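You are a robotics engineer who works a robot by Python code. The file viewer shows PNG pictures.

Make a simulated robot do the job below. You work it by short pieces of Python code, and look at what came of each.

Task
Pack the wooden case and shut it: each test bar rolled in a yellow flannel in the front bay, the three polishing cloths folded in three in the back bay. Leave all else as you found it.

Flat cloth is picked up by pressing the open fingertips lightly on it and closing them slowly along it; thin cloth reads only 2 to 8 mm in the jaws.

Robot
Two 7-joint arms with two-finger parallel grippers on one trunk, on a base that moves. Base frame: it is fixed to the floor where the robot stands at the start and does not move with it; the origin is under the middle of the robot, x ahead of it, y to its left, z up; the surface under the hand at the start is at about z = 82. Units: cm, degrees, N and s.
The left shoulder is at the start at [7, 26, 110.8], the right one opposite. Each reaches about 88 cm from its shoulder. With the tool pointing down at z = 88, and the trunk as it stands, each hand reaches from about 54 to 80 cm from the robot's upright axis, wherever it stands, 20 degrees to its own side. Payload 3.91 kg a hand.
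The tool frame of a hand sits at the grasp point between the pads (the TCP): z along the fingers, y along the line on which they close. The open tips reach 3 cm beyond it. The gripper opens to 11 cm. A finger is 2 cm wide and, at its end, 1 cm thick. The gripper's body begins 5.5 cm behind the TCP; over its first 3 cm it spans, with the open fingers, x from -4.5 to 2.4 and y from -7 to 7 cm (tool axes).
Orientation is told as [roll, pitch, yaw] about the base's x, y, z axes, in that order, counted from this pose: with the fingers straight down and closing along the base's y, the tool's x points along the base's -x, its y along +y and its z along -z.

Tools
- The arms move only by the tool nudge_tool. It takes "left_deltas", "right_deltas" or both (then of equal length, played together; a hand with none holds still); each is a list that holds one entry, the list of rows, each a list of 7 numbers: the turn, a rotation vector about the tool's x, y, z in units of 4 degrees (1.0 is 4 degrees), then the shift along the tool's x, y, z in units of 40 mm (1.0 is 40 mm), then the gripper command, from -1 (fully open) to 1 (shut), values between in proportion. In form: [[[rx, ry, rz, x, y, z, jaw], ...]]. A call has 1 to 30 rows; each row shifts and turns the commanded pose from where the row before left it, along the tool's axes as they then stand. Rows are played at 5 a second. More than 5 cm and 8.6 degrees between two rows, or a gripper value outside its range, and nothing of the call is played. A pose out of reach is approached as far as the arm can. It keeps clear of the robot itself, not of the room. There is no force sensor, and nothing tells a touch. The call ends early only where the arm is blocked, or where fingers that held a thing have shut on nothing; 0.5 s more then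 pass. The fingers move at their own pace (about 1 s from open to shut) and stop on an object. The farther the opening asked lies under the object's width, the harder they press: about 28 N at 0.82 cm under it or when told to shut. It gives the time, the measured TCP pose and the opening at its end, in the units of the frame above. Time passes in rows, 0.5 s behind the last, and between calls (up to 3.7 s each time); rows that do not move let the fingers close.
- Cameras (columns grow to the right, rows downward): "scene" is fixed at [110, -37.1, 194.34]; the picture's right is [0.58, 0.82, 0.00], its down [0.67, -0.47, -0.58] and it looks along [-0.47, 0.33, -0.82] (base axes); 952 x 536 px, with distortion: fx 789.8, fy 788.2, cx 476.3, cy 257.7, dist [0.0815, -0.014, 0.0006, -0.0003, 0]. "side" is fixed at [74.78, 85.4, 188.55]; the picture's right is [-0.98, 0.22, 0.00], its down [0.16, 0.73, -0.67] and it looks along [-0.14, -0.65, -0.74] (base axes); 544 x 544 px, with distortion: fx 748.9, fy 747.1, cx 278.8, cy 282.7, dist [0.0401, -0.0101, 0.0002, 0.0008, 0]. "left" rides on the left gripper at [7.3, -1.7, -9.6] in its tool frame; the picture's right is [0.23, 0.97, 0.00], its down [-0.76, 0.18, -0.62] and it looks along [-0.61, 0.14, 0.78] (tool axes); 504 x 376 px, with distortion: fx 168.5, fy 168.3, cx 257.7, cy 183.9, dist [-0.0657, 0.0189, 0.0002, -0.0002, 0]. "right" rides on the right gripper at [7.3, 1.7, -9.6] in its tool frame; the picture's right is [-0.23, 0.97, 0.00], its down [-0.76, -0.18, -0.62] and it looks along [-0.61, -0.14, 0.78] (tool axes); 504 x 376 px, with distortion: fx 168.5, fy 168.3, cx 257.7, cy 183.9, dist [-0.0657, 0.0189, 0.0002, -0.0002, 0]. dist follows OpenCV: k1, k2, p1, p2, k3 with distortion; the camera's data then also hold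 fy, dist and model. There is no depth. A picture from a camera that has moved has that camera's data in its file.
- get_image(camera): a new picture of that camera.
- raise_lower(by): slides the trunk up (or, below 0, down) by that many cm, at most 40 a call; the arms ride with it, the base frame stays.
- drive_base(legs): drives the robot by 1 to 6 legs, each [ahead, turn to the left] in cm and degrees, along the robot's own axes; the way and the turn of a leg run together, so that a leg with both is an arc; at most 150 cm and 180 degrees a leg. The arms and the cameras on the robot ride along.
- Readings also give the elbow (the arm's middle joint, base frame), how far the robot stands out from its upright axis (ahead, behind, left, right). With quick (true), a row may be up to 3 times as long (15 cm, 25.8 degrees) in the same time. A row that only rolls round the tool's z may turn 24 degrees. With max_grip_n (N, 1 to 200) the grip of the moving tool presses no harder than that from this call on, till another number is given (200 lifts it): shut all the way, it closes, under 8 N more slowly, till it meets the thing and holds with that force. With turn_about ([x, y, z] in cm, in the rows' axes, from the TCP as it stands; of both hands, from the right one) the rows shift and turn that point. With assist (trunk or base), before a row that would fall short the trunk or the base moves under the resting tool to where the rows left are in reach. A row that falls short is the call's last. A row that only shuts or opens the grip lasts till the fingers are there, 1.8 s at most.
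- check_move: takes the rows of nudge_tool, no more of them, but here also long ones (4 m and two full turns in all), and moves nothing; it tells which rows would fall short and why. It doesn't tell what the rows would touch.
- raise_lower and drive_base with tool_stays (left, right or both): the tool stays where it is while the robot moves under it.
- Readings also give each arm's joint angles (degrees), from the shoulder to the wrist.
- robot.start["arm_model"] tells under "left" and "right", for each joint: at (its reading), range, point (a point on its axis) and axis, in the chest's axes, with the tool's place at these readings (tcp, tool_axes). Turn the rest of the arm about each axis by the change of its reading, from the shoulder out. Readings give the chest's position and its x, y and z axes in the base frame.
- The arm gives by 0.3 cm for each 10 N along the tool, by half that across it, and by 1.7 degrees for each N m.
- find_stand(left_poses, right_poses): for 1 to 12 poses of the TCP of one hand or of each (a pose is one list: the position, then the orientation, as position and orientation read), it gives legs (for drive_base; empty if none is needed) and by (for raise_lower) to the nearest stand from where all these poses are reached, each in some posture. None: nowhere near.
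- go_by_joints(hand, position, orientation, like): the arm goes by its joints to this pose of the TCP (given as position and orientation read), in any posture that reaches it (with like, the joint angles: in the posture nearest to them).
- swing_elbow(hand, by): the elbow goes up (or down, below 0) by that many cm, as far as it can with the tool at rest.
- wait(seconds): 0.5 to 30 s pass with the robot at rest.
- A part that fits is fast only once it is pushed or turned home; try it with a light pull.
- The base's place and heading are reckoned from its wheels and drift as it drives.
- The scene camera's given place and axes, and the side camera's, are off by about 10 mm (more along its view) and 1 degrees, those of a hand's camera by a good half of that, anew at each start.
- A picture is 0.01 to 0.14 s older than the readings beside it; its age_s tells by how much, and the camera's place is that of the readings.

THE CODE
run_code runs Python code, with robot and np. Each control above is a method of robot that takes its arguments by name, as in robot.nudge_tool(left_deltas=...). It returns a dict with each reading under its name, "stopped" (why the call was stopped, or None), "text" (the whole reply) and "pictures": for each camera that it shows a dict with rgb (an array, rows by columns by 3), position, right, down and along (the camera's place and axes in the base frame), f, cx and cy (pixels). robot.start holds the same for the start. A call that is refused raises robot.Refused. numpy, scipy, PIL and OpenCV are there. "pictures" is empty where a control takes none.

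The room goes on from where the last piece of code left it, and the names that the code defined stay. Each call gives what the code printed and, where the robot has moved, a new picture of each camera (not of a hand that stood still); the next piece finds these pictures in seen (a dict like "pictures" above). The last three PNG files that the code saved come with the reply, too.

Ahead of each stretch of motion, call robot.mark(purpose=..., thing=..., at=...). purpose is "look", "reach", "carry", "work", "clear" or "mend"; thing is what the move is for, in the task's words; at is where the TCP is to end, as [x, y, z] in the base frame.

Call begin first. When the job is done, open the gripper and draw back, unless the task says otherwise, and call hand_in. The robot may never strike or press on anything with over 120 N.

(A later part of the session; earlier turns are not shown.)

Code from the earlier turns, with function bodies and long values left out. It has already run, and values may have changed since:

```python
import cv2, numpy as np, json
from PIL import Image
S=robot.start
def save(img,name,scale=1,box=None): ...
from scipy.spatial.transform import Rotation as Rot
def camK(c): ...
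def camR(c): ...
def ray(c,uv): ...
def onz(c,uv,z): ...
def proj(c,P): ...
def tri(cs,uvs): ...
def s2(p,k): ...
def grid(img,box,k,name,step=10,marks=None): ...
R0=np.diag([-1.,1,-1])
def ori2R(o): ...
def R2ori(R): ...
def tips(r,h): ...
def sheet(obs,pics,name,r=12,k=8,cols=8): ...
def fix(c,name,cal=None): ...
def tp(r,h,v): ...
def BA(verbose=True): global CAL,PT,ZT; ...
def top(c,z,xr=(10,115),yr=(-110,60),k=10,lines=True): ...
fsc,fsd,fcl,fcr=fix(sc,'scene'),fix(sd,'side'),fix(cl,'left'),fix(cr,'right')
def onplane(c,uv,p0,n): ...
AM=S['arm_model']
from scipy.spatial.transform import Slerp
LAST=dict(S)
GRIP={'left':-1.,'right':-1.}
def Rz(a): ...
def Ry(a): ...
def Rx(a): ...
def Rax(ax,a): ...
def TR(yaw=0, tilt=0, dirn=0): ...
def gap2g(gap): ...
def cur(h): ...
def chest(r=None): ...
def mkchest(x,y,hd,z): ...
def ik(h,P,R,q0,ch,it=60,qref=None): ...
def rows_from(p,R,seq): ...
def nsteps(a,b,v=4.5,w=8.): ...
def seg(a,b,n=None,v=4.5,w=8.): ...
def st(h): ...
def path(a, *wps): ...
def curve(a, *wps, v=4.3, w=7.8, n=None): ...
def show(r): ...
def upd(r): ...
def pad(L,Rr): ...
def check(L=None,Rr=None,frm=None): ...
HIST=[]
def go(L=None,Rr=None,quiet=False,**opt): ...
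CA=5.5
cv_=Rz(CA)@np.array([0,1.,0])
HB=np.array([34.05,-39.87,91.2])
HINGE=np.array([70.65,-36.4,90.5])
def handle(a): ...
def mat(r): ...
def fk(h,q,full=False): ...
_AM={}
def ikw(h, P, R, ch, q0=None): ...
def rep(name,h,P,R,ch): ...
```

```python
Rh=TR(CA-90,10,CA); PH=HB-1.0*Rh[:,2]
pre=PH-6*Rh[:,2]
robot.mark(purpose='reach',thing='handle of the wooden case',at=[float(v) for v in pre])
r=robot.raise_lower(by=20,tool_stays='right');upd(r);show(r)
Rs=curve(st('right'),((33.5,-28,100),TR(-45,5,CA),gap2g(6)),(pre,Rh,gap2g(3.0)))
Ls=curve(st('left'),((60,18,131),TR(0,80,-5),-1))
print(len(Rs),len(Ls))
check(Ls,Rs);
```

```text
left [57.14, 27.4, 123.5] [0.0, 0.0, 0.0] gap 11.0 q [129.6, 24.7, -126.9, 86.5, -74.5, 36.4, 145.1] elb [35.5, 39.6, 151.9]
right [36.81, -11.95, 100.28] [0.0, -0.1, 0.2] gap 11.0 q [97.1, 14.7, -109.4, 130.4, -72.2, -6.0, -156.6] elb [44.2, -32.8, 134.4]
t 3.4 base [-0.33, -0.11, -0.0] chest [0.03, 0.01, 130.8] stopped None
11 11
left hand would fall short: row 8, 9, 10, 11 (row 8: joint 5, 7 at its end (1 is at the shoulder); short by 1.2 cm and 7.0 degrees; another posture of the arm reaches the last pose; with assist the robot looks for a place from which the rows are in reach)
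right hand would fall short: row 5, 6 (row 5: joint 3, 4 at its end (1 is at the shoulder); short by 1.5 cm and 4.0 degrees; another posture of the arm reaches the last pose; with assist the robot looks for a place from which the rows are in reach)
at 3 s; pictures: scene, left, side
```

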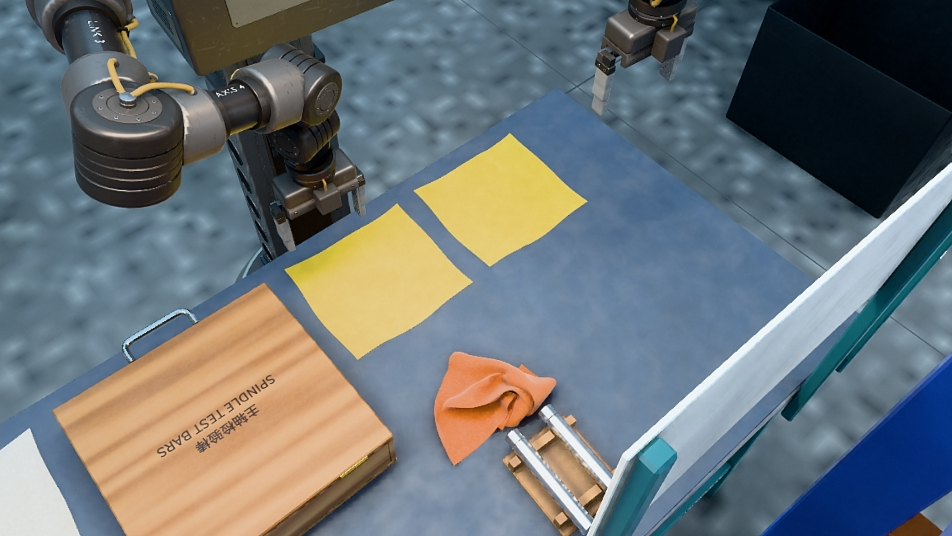

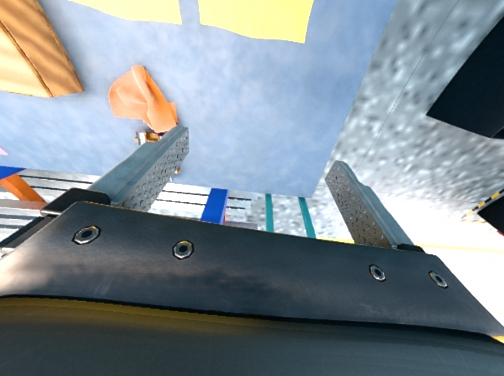

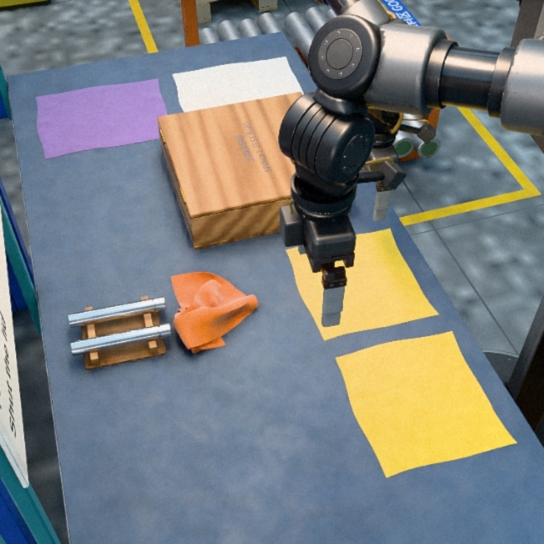

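```python
def sim(h,seq,ch=None,q=None,every=2):
    ch=ch or chest();q=np.array(q if q is not None else LAST[h+'_joint angles'],float)
    for i,(P,R,g) in enumerate(seq):
        q,e,m,pts=ik(h,P,R,q,ch,it=20)
        if i%every==0 or i==len(seq)-1 or e>.3: print(i+1,np.array(P),f'err {e:.1f} m {m:.0f}',np.round(q).astype(int),np.round(pts[3]))
    return q
Rs=curve(st('right'),((39,-27,99),TR(-40,0,CA),gap2g(6)),(pre+[1,0,1],TR(CA-88,5,CA),gap2g(3.2)),(pre,Rh,gap2g(3.0)))
check(None,Rs);sim('right',Rs)
for P,yaw in(((64,20,126),-10),((64,24,126),-20),((66,14,122),-10),((62,28,122),-20)):
    Ls=curve(st('left'),(P,TR(yaw,75,yaw),-1));print(P,yaw);check(Ls,None)
```

```text
every row is in reach
1 [ 37.69 -14.92  99.93] err 0.0 m 13 [ 101   18 -117  131  -65   -7 -154] [ 43. -35. 137.]
3 [ 38.69 -20.58  99.33] err 0.0 m 13 [ 102   28 -121  131  -64   -8 -149] [ 41. -41. 137.]
5 [ 38.99 -25.85  99.01] err 0.0 m 13 [ 102   37 -122  131  -65   -8 -144] [ 38. -47. 136.]
7 [ 38.45 -31.31  99.02] err 0.0 m 12 [ 102   48 -122  132  -67  -10 -139] [ 34. -53. 135.]
9 [ 36.55 -36.92  99.06] err 0.0 m 10 [ 103   61 -122  134  -69  -12 -134] [ 28. -58. 134.]
11 [ 34.15 -39.93  99.09] err 0.0 m 7 [ 103   69 -121  137  -71  -15 -125] [ 23. -60. 133.]
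12 [ 32.84 -39.99  98.09] err 0.0 m 3 [  98   73 -119  141  -69  -24 -122] [ 20. -62. 131.]
(64, 20, 126) -10
every row is in reach
(64, 24, 126) -20
every row is in reach
(66, 14, 122) -10
every row is in reach
(62, 28, 122) -20
every row is in reach
at 3 s; pictures: scene, side
```

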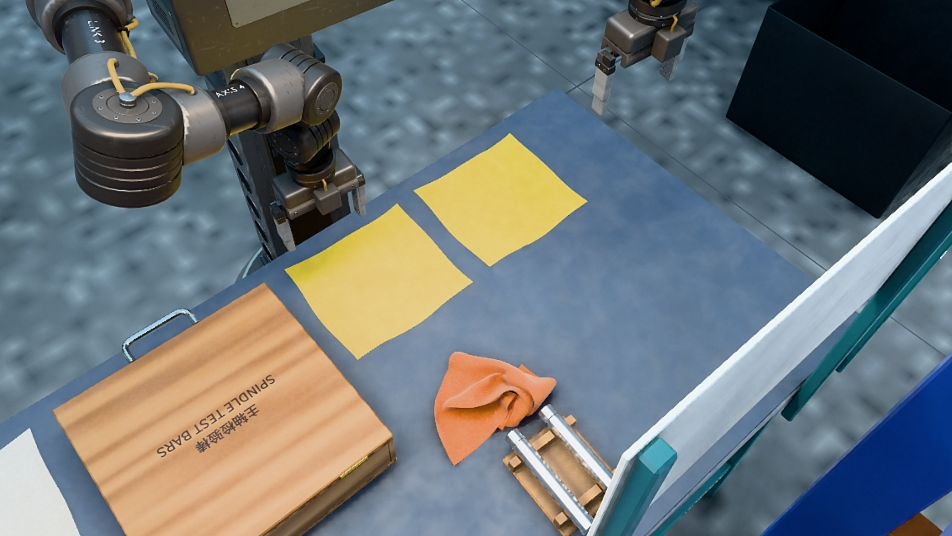

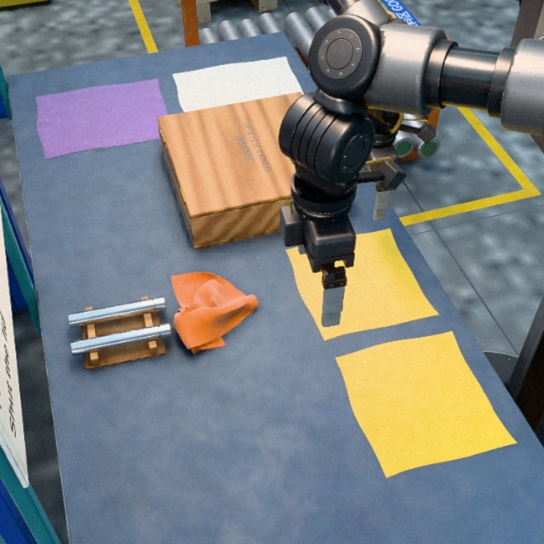

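```python
Rh=TR(CA-90,5,CA); PH=HB-1.0*Rh[:,2]; pre=PH-5*Rh[:,2]
Rs=curve(st('right'),((39,-27,99),TR(-40,0,CA),gap2g(6)),(pre+[1.2,0.5,1.5],TR(CA-87,3,CA),gap2g(3.2)),(pre,Rh,gap2g(3.0)))
Ls=curve(st('left'),((62,24,125),TR(-15,78,-15),-1),n=len(Rs))
check(Ls,Rs)
robot.mark(purpose='reach',thing='handle of the wooden case (left hand reads the board)',at=[float(v) for v in pre])
r=go(Ls,Rs)
def pic(n): 
    c=robot.get_image(camera=n)['pictures'][n]; return fix(c,n)
cL=pic('left');save(cL['rgb'],'a.png',4,(60,0,450,240))
cR=pic('right');grid(cR['rgb'],(130,40,390,230),5,'b.png',marks=proj(cR,[HB+cv_*k for k in range(-4,5)]))
```

```text
every row is in reach
left [61.94, 23.98, 125.07] [-0.6, -77.7, -14.3] gap 11.0 q [109.4, 54.6, -114.6, 126.3, -11.9, -51.5, 112.8] elb [30.2, 55.2, 137.6]
right [33.56, -39.92, 97.21] [5.0, 0.2, -84.7] gap 2.99 q [100.6, 69.2, -124.0, 136.8, -67.4, -18.8, -122.2] elb [22.9, -60.5, 132.0]
t 6.2 base [-0.33, -0.11, -0.0] chest [0.06, -0.03, 130.78] stopped None
left miss [-0.06 -0.02  0.07] 0.3
right miss [0.03 0.   0.03] 0.3
at 6 s; pictures: scene, right, left, side, a.png, b.png
```

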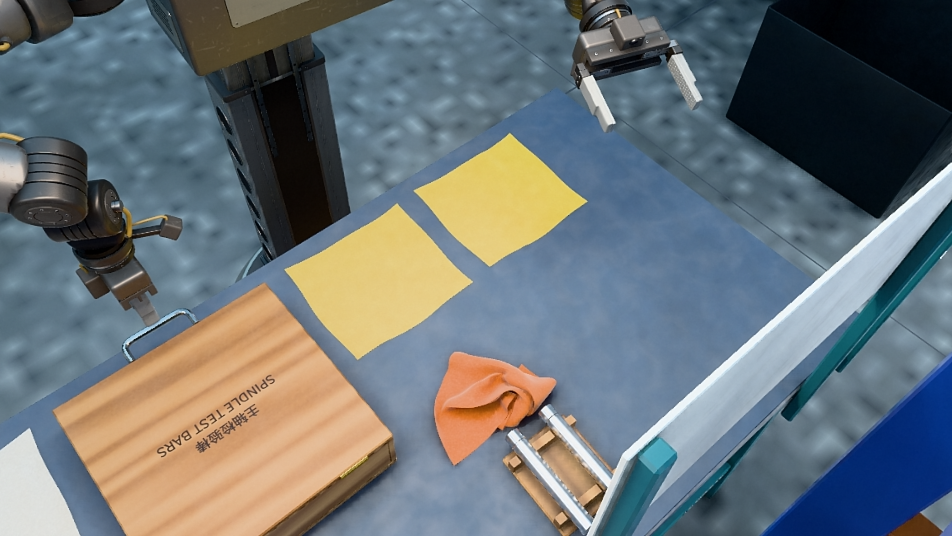

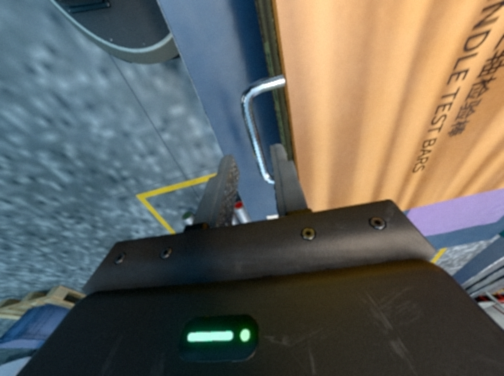

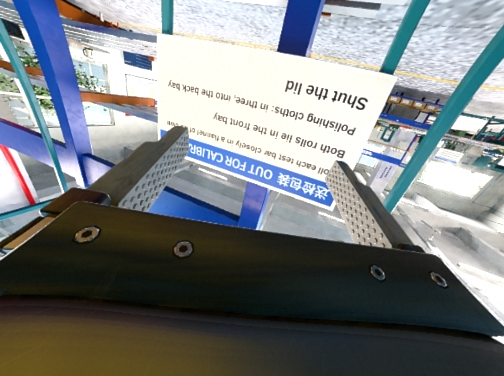

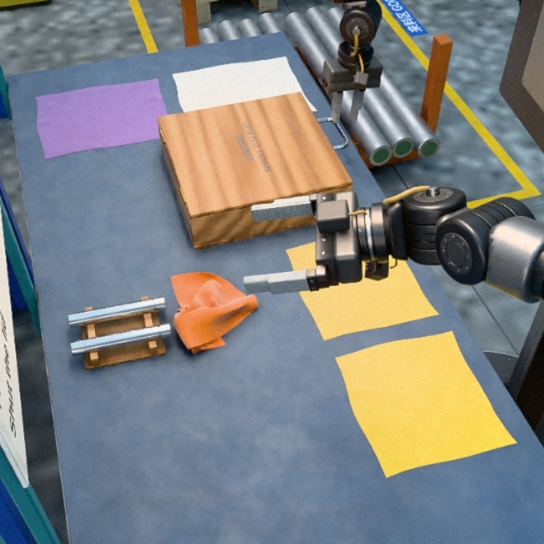

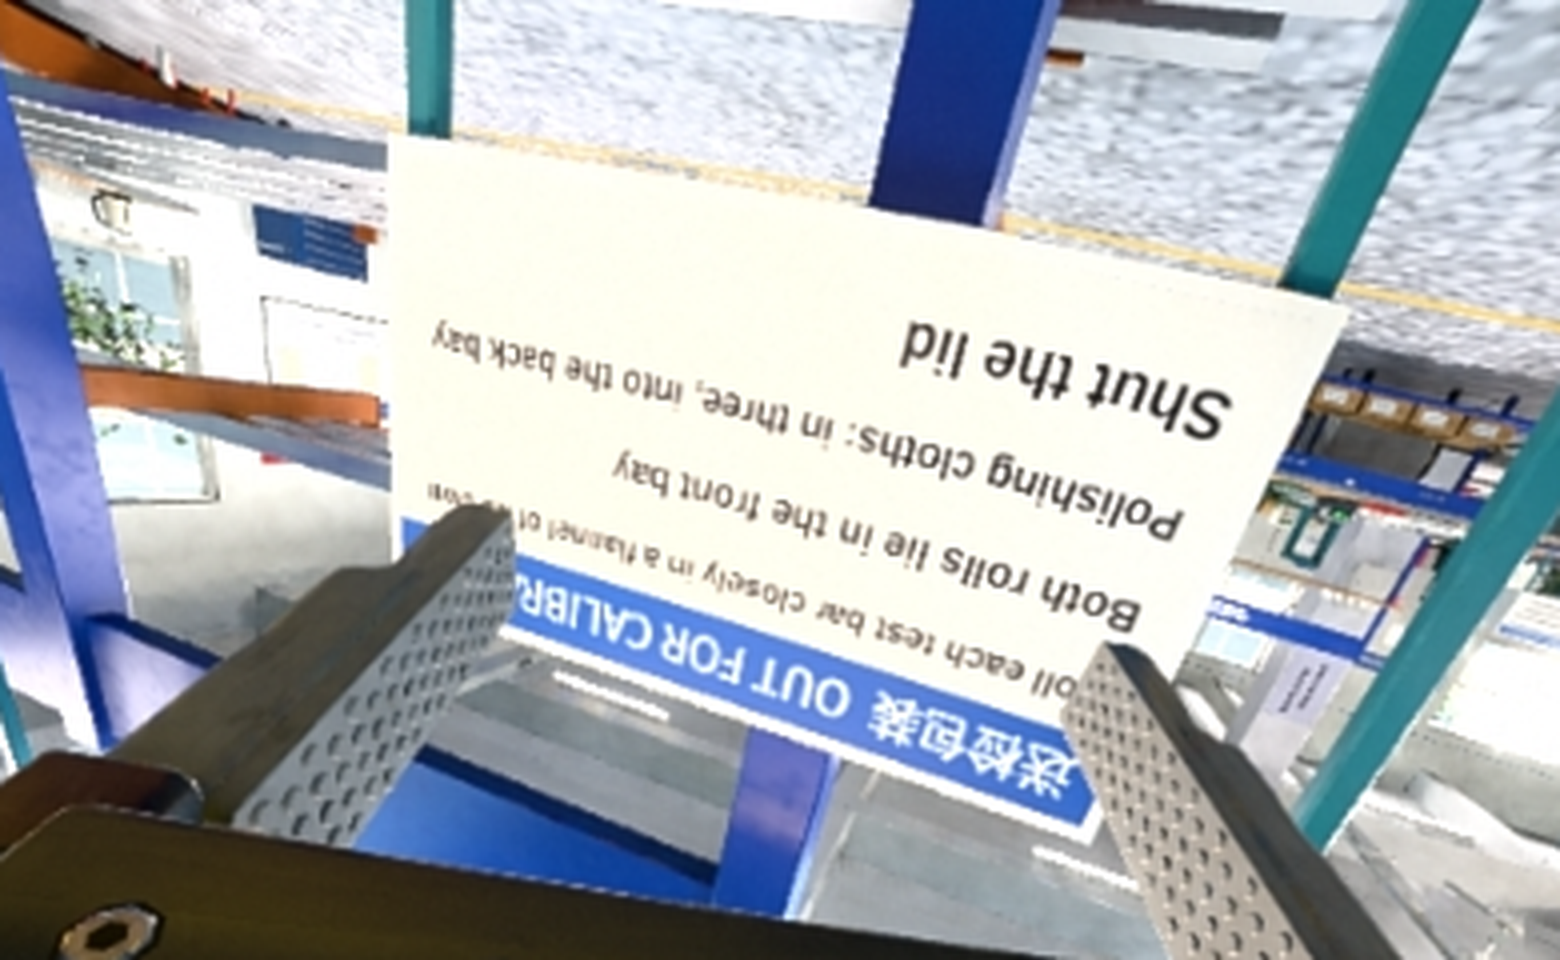

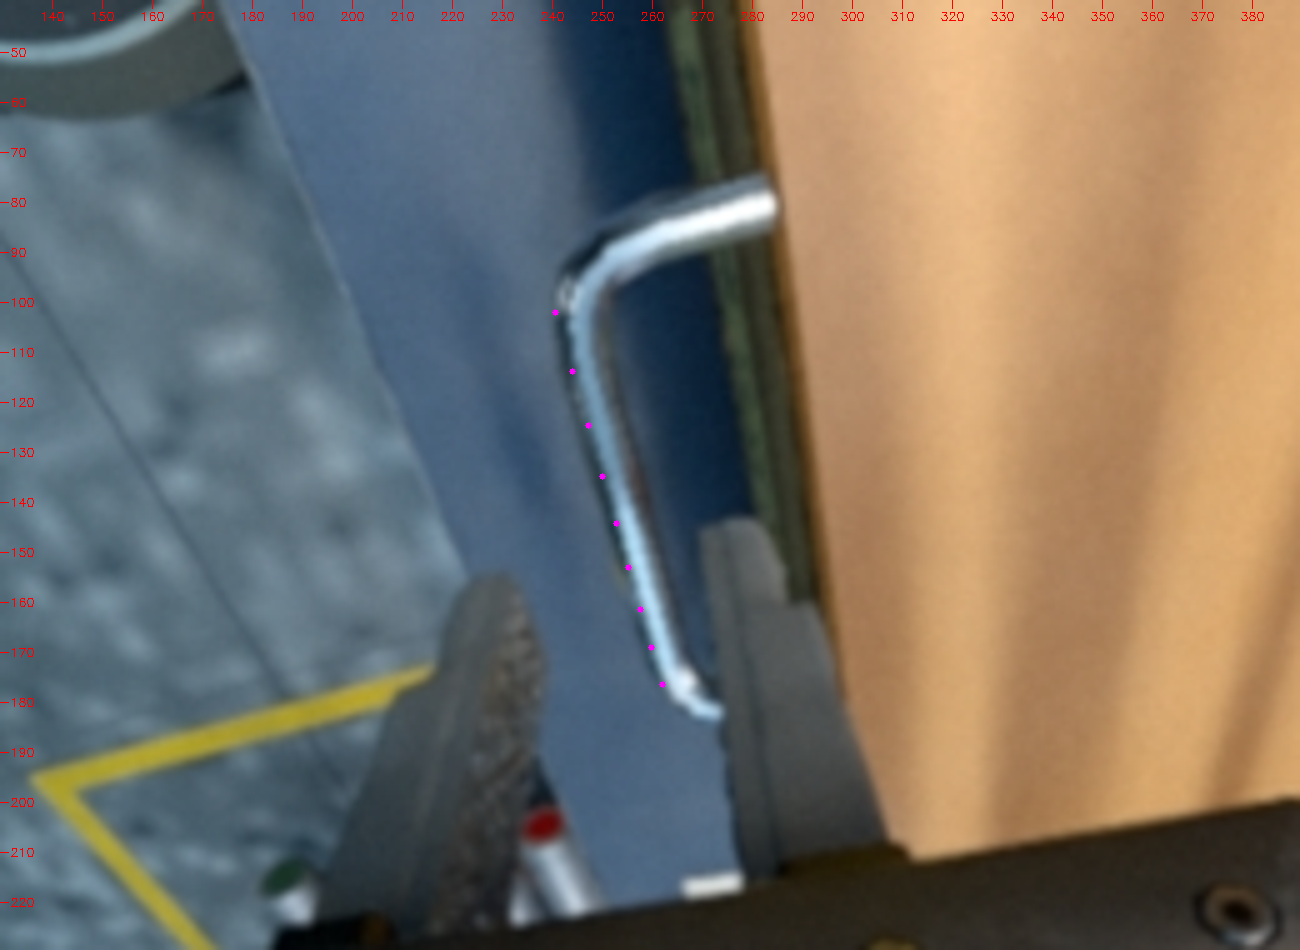

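```python
for z in(90.5,91,91.5): print(z,onz(cR,[(248.2,114),(261,160),(283,80.5)],z),onz(fsc,[(153.5,326),(196.5,321.5)],z))
print('lid edge',onz(cR,[(283.5,60),(293,150),(298.5,180)],91.3))
print('hinge',*tri([fsc,fsd],[(353.2,467.2),(182.5,194.5)]))
cS=pic('side');grid(cS['rgb'],(140,100,230,260),6,'a.png',marks=proj(cS,[HINGE+cv_*k for k in(-16,-12,-8,8,12,16)]))
HB=np.array([34.4,-39.85,91.1])
def swingR(a): return TR(CA-90,np.interp(a,[0,20,96],[5,8,45]),CA)
def swing(angs,g): return [(handle(a)-1.0*swingR(a)[:,2],swingR(a),g) for a in angs]
sw=swing(np.r_[0,2,5,np.linspace(10,90,14),94,96],1)
check(None,sw);sim('right',sw);
```

```text
90.5 [[ 34.12 -37.15  90.5 ]
 [ 34.63 -42.17  90.5 ]
 [ 37.51 -34.9   90.5 ]] [[ 33.84 -39.91  90.5 ]
 [ 36.65 -34.47  90.5 ]]
91 [[ 34.12 -37.02  91.  ]
 [ 34.61 -41.89  91.  ]
 [ 37.41 -34.84  91.  ]] [[ 34.2  -39.89  91.  ]
 [ 37.01 -34.49  91.  ]]
91.5 [[ 34.12 -36.89  91.5 ]
 [ 34.6  -41.6   91.5 ]
 [ 37.31 -34.78  91.5 ]] [[ 34.57 -39.88  91.5 ]
 [ 37.36 -34.5   91.5 ]]
lid edge [[ 37.48 -33.42  91.3 ]
 [ 37.99 -41.19  91.3 ]
 [ 38.56 -45.16  91.3 ]]
hinge [ 69.86 -26.64  91.07] [0.03 0.03]
every row is in reach
1 [ 34.31 -39.86  92.1 ] err 0.0 m 14 [  87   68 -118  130  -62  -24 -129] [ 24. -60. 128.]
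3 [ 34.49 -39.84  95.27] err 0.0 m 10 [  90   69 -114  134  -68  -21 -125] [ 23. -60. 129.]
5 [ 35.87 -39.71 102.2 ] err 0.0 m 5 [ 108   69 -119  139  -74  -12 -119] [ 23. -60. 134.]
7 [ 38.86 -39.42 109.36] err 0.0 m 5 [ 125   67 -123  139  -75   -3 -117] [ 22. -60. 139.]
9 [ 43.28 -39.   115.68] err 0.0 m 10 [ 135   64 -123  134  -74    2 -119] [ 22. -59. 143.]
11 [ 48.94 -38.45 120.88] err 0.0 m 12 [ 137   60 -122  125  -72    4 -123] [ 23. -57. 145.]
13 [ 55.59 -37.81 124.72] err 0.0 m 15 [ 135   55 -119  113  -69    3 -128] [ 25. -55. 147.]
15 [ 62.92 -37.1  127.01] err 0.0 m 20 [ 129   49 -116   99  -64    1 -135] [ 29. -53. 147.]
17 [ 70.58 -36.37 127.66] err 0.0 m 27 [ 122   43 -113   85  -57   -2 -143] [ 33. -50. 145.]
19 [ 74.33 -36.01 127.36] err 0.0 m 26 [ 118   40 -112   77  -53   -2 -146] [ 35. -48. 144.]
at 6 s; pictures: scene, side, a.png
```

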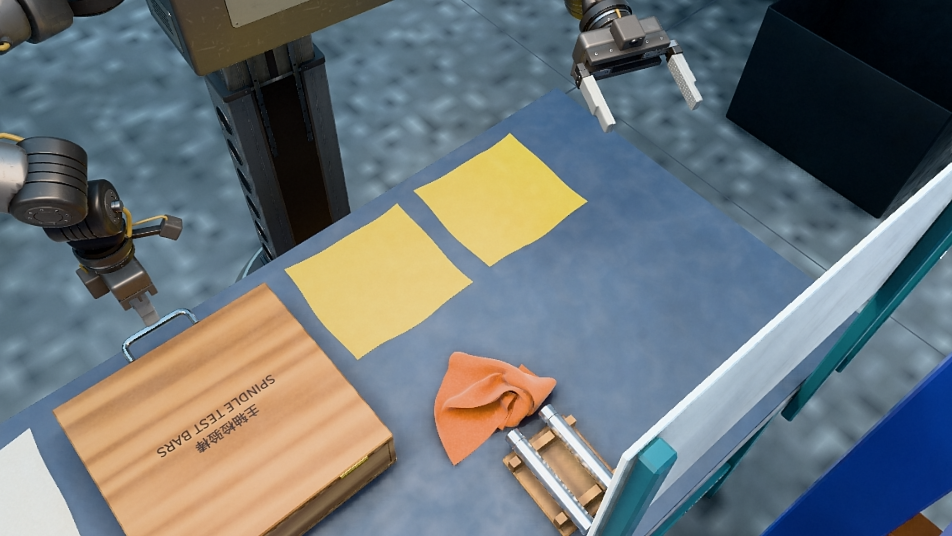

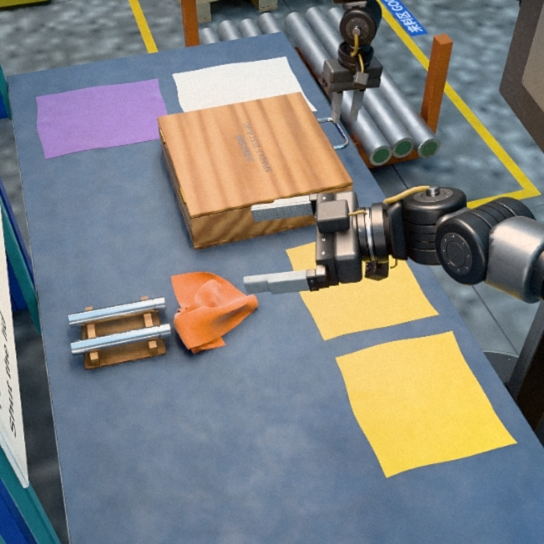

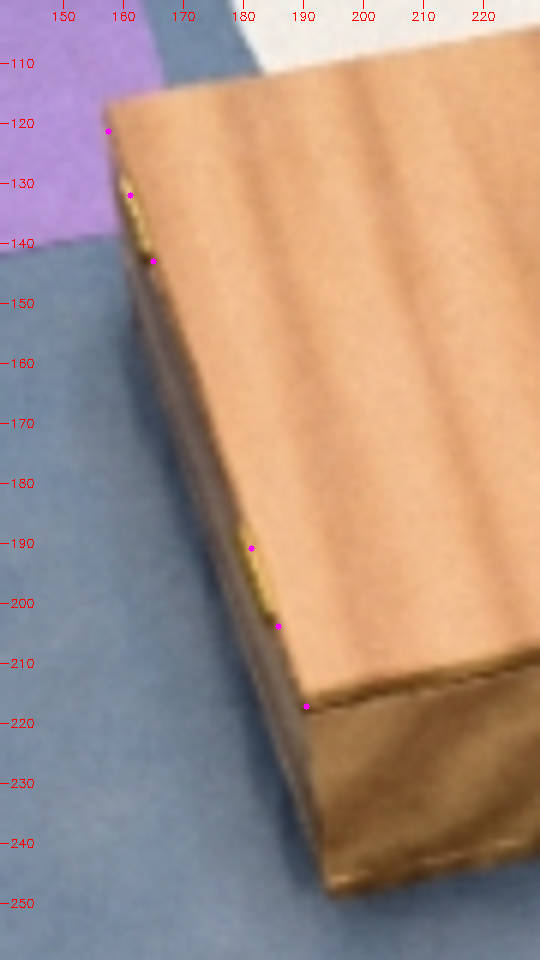

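```python
HB=np.array([34.4,-39.85,91.3]);HINGE=np.array([70.78,-36.35,90.9])
P,R,_=swing([0],1)[0]
robot.mark(purpose='reach',thing='handle of the wooden case',at=[float(v) for v in P])
r=go(None,path(st('right'),(P,R,gap2g(3),3),(P,R,1,1)),max_grip_n=30)
robot.mark(purpose='work',thing='lid of the wooden case',at=[float(v) for v in swing([96],1)[0][0]])
r=go(None,swing([1,3,6,11,17,23,29],1))
```

```text
left [61.9, 23.97, 125.12] [-0.7, -77.7, -14.2] gap 11.0 q [109.7, 54.6, -114.6, 126.3, -12.3, -51.3, 113.2] elb [30.2, 55.2, 137.6]
right [34.11, -39.92, 92.36] [4.9, -0.3, -84.3] gap 0.96 q [90.6, 67.1, -122.8, 130.4, -61.1, -24.1, -128.2] elb [24.2, -59.9, 129.1]
t 7.9 base [-0.33, -0.11, -0.0] chest [-0.01, -0.01, 130.64] stopped None
right miss [-0.2  -0.06  0.06] 0.4
left [61.69, 23.92, 125.22] [-0.6, -77.8, -14.4] gap 11.0 q [109.4, 54.7, -114.6, 126.3, -11.9, -51.4, 112.8] elb [30.3, 55.2, 137.6]
right [38.47, -39.52, 109.97] [11.9, -0.2, -84.5] gap 0.96 q [124.1, 67.9, -120.2, 139.3, -76.8, -1.3, -116.5] elb [21.7, -60.1, 138.8]
t 9.7 base [-0.33, -0.11, -0.0] chest [-0.23, -0.05, 130.76] stopped None
right miss [-0.47 -0.11  0.02] 0.5
at 10 s; pictures: scene, right, side
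```

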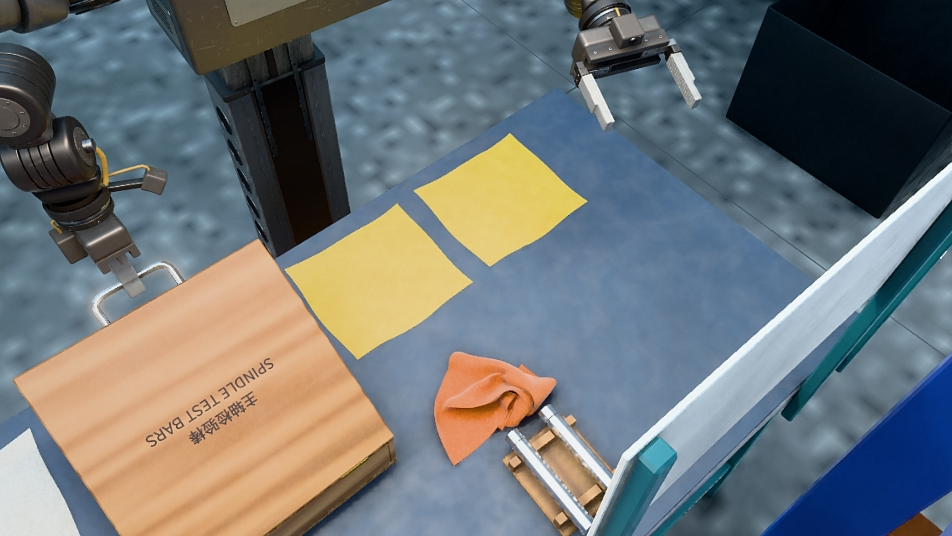

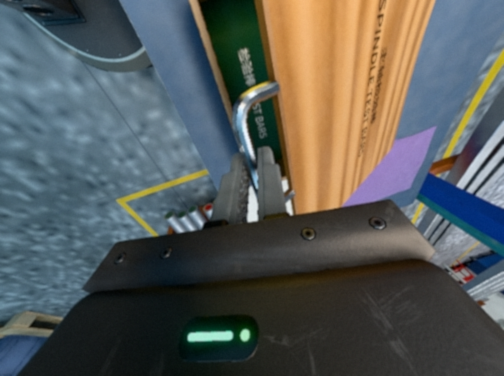

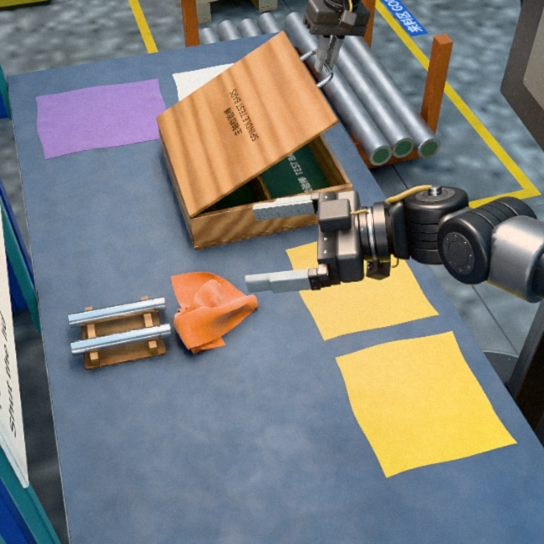

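```python
HB=np.array([34.0,-39.9,91.3])
r=go(None,swing([35,42,49,56,63,70,77,83,88,92,95],1),max_grip_n=20)
```

```text
left [62.11, 23.89, 125.1] [-0.4, -77.8, -14.6] gap 11.0 q [109.5, 54.7, -114.5, 126.3, -11.9, -51.3, 112.8] elb [30.2, 55.2, 137.6]
right [74.33, -36.17, 128.33] [44.5, 0.0, -84.5] gap 0.99 q [121.3, 39.2, -115.7, 76.5, -52.2, 0.5, -145.0] elb [34.3, -47.7, 145.7]
t 12.5 base [-0.33, -0.11, -0.0] chest [0.2, -0.09, 130.7] stopped None
right miss [ 0.64 -0.09 -0.06] 0.0
at 13 s; pictures: scene, right, left, side
```

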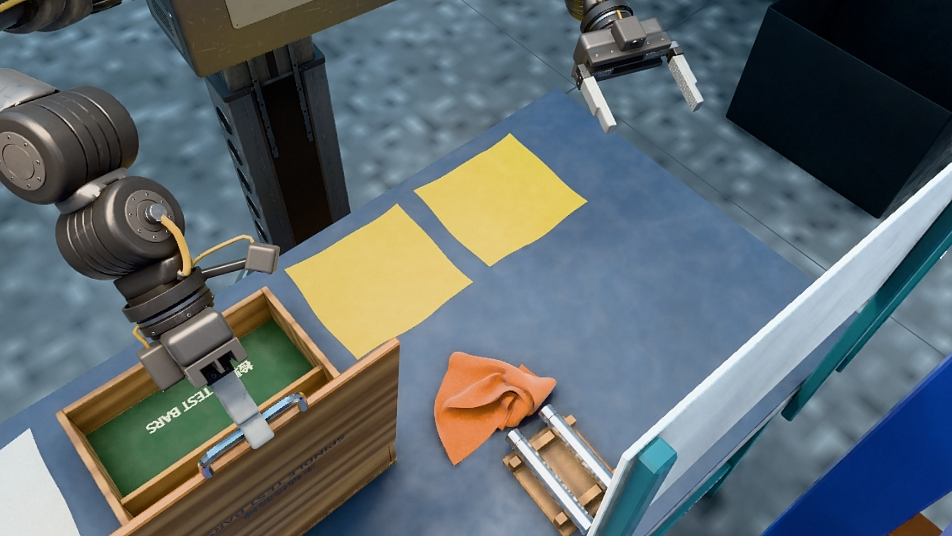

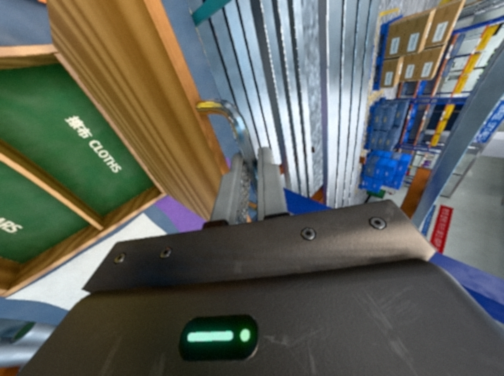

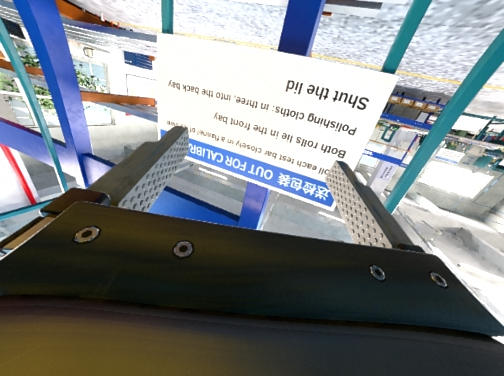

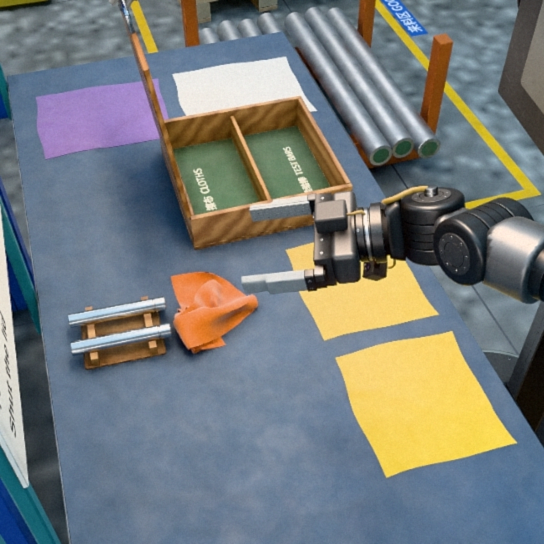

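```python
CMD={h:cur(h) for h in('left','right')}
def st(h): return (*CMD[h],GRIP[h])
def sync(*hs):
    for h in hs or ('left','right'): CMD[h]=cur(h)
def go(L=None,Rr=None,quiet=False,**opt):
    L,Rr=pad(L,Rr);n=len(L or Rr);sq={h:s for h,s in(('left',L),('right',Rr)) if s};rows={h:rows_from(*CMD[h],s) for h,s in sq.items()}
    k=int(np.ceil(n/30));m=int(np.ceil(n/k))
    for i in range(0,n,m):
        r=robot.nudge_tool(**{h+'_deltas':[v[i:i+m]] for h,v in rows.items()},**opt);upd(r);HIST.append({k:v for k,v in r.items() if k!='pictures'})
        for h,s in sq.items(): e=s[i:i+m][-1];GRIP[h]=e[2];CMD[h]=(np.array(e[0],float),e[1])
        if r['stopped']:
            print('STOPPED',r['text'][:600]);sync(*sq);break
    if not quiet: show(r)
    for h,s in sq.items(): print(h,'miss',cur(h)[0]-s[-1][0],round(np.degrees(Rot.from_matrix(cur(h)[1].T@s[-1][1]).magnitude()),1),'gap',r[h+'_finger_gap'])
    return r
def lidang(c,uv):
    # angle of the lid from its top left corner
    best=min(np.arange(60,130,.1),key=lambda a:np.linalg.norm(proj(c,HINGE+Rax(cv_,a)@(PT['lidFL']-HINGE))[0]-uv));return round(best,1),proj(c,HINGE+Rax(cv_,best)@(PT['lidFL']-HINGE))[0]
c=pic('scene');print(lidang(c,(399,341)))
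P,R,_=st('right');Rm=Rax(cv_,1.5)
r=go(None,path(st('right'),(P,R,gap2g(2.4),1),(HINGE+Rm@(P-HINGE),Rm@R,gap2g(2.4),2)))
c=pic('scene');grid(c['rgb'],(180,320,440,500),5,'a.png')
```

```text
(np.float64(97.4), array([398.65, 341.14]))
left [61.98, 23.97, 125.13] [-0.5, -77.8, -14.5] gap 11.0 q [109.5, 54.7, -114.5, 126.3, -11.8, -51.4, 112.7] elb [30.2, 55.3, 137.6]
right [75.11, -36.02, 128.57] [43.7, 0.1, -84.5] gap 2.39 q [120.8, 37.2, -116.0, 72.6, -52.5, 2.7, -146.2] elb [35.0, -46.7, 145.8]
t 14.1 base [-0.33, -0.11, -0.0] chest [0.06, -0.02, 130.71] stopped None
right miss [-0.19  0.06  0.35] 0.7 gap 2.39
at 14 s; pictures: scene, right, side, a.png
```

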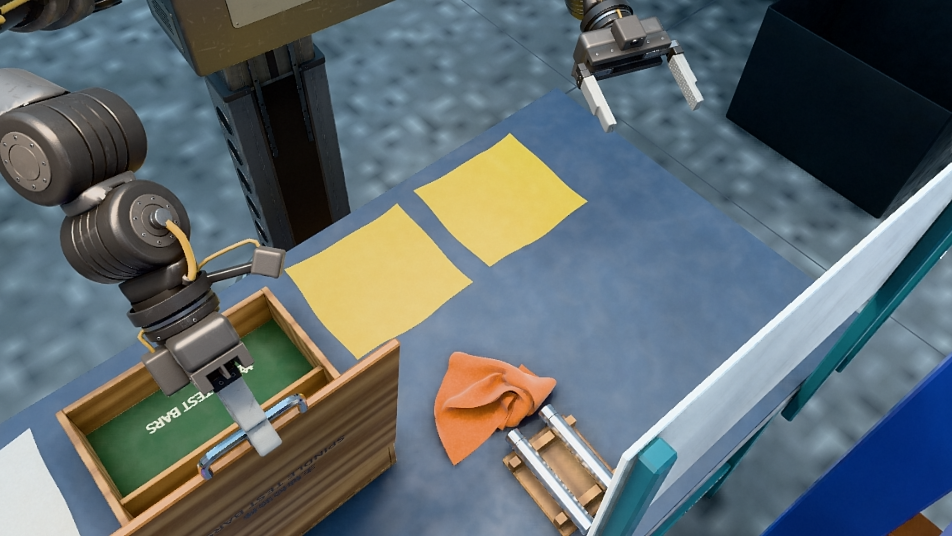

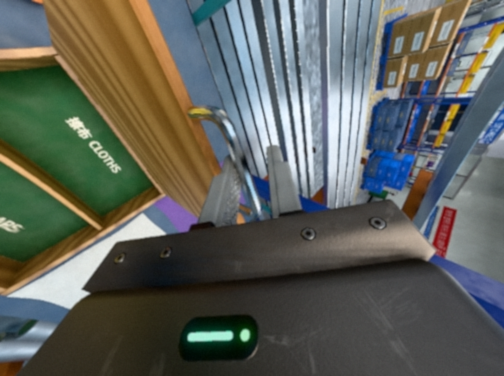

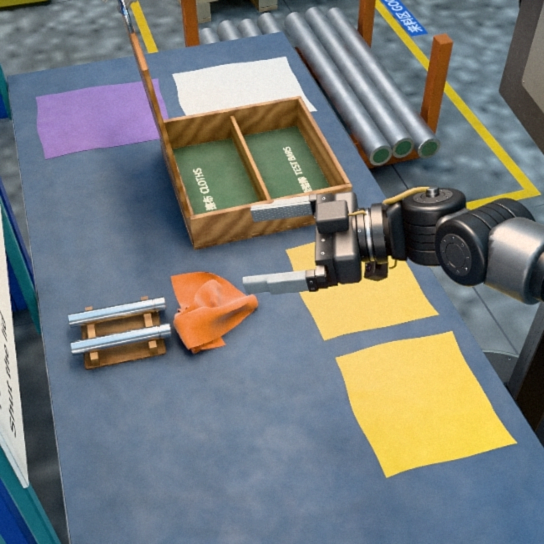

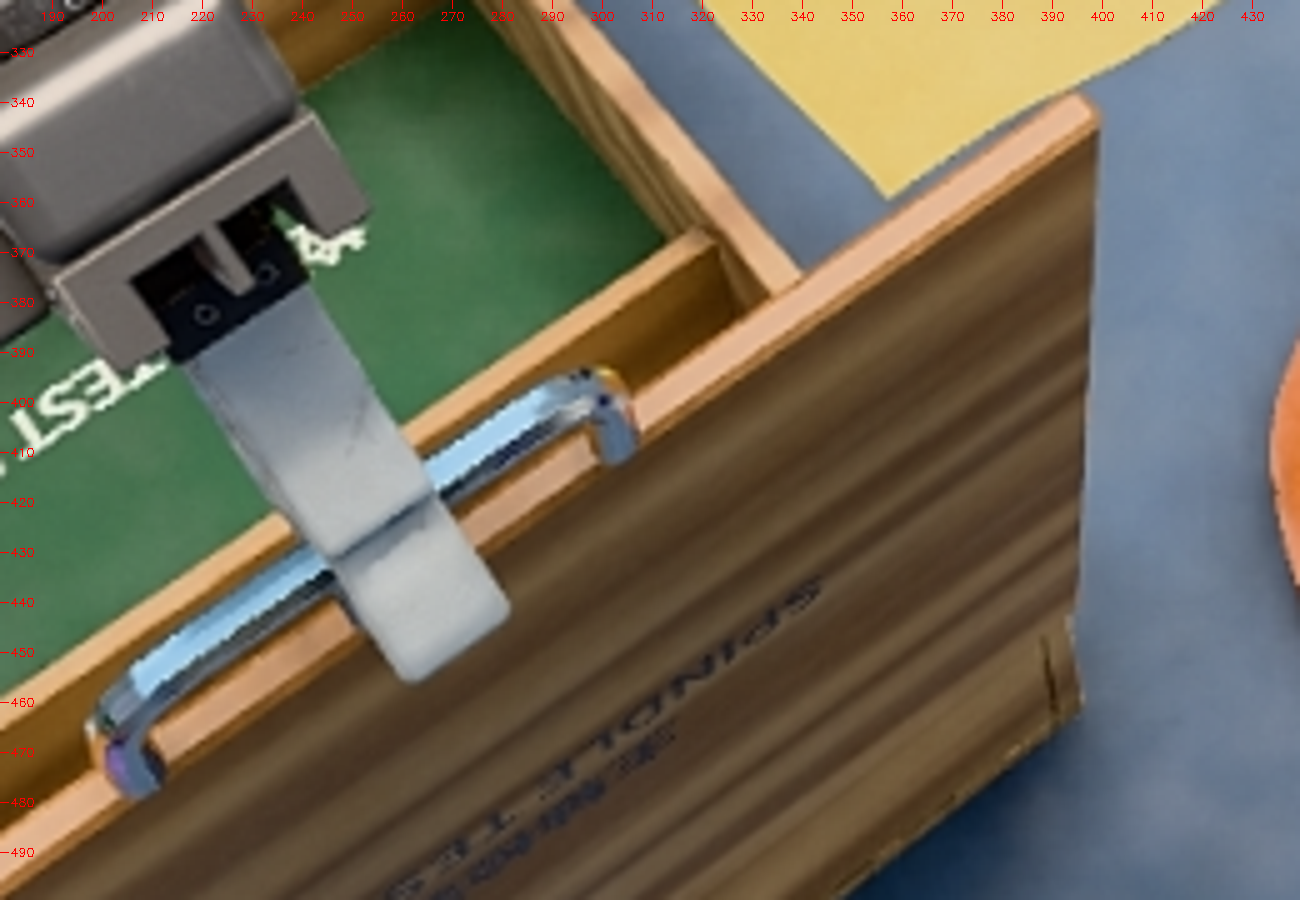

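```python
cS=pic('side');cC=pic('scene');cR=pic('right')
CO=np.array([*PT['lidFL'][:2],0])  # front left corner of the case
def cs(P): return (np.array(P)-CO)@Rz(CA)
def cw(u,v,z): return CO+Rz(CA)@np.array([u,v,z],float)
a=top(cC,90.6,(30,75),(-60,-15),18);b=top(cS,90.6,(30,75),(-60,-15),18)
Image.fromarray(np.hstack([a,b])).save('a.png')
grid(cS['rgb'],(150,85,365,255),6,'b.png')
a=top(cC,85,(72,97),(-12,10),35);b=top(cS,85,(72,97),(-12,10),35)
Image.fromarray(np.hstack([a,b])).save('c.png')
```

```text
at 14 s; pictures: a.png, b.png, c.png
```

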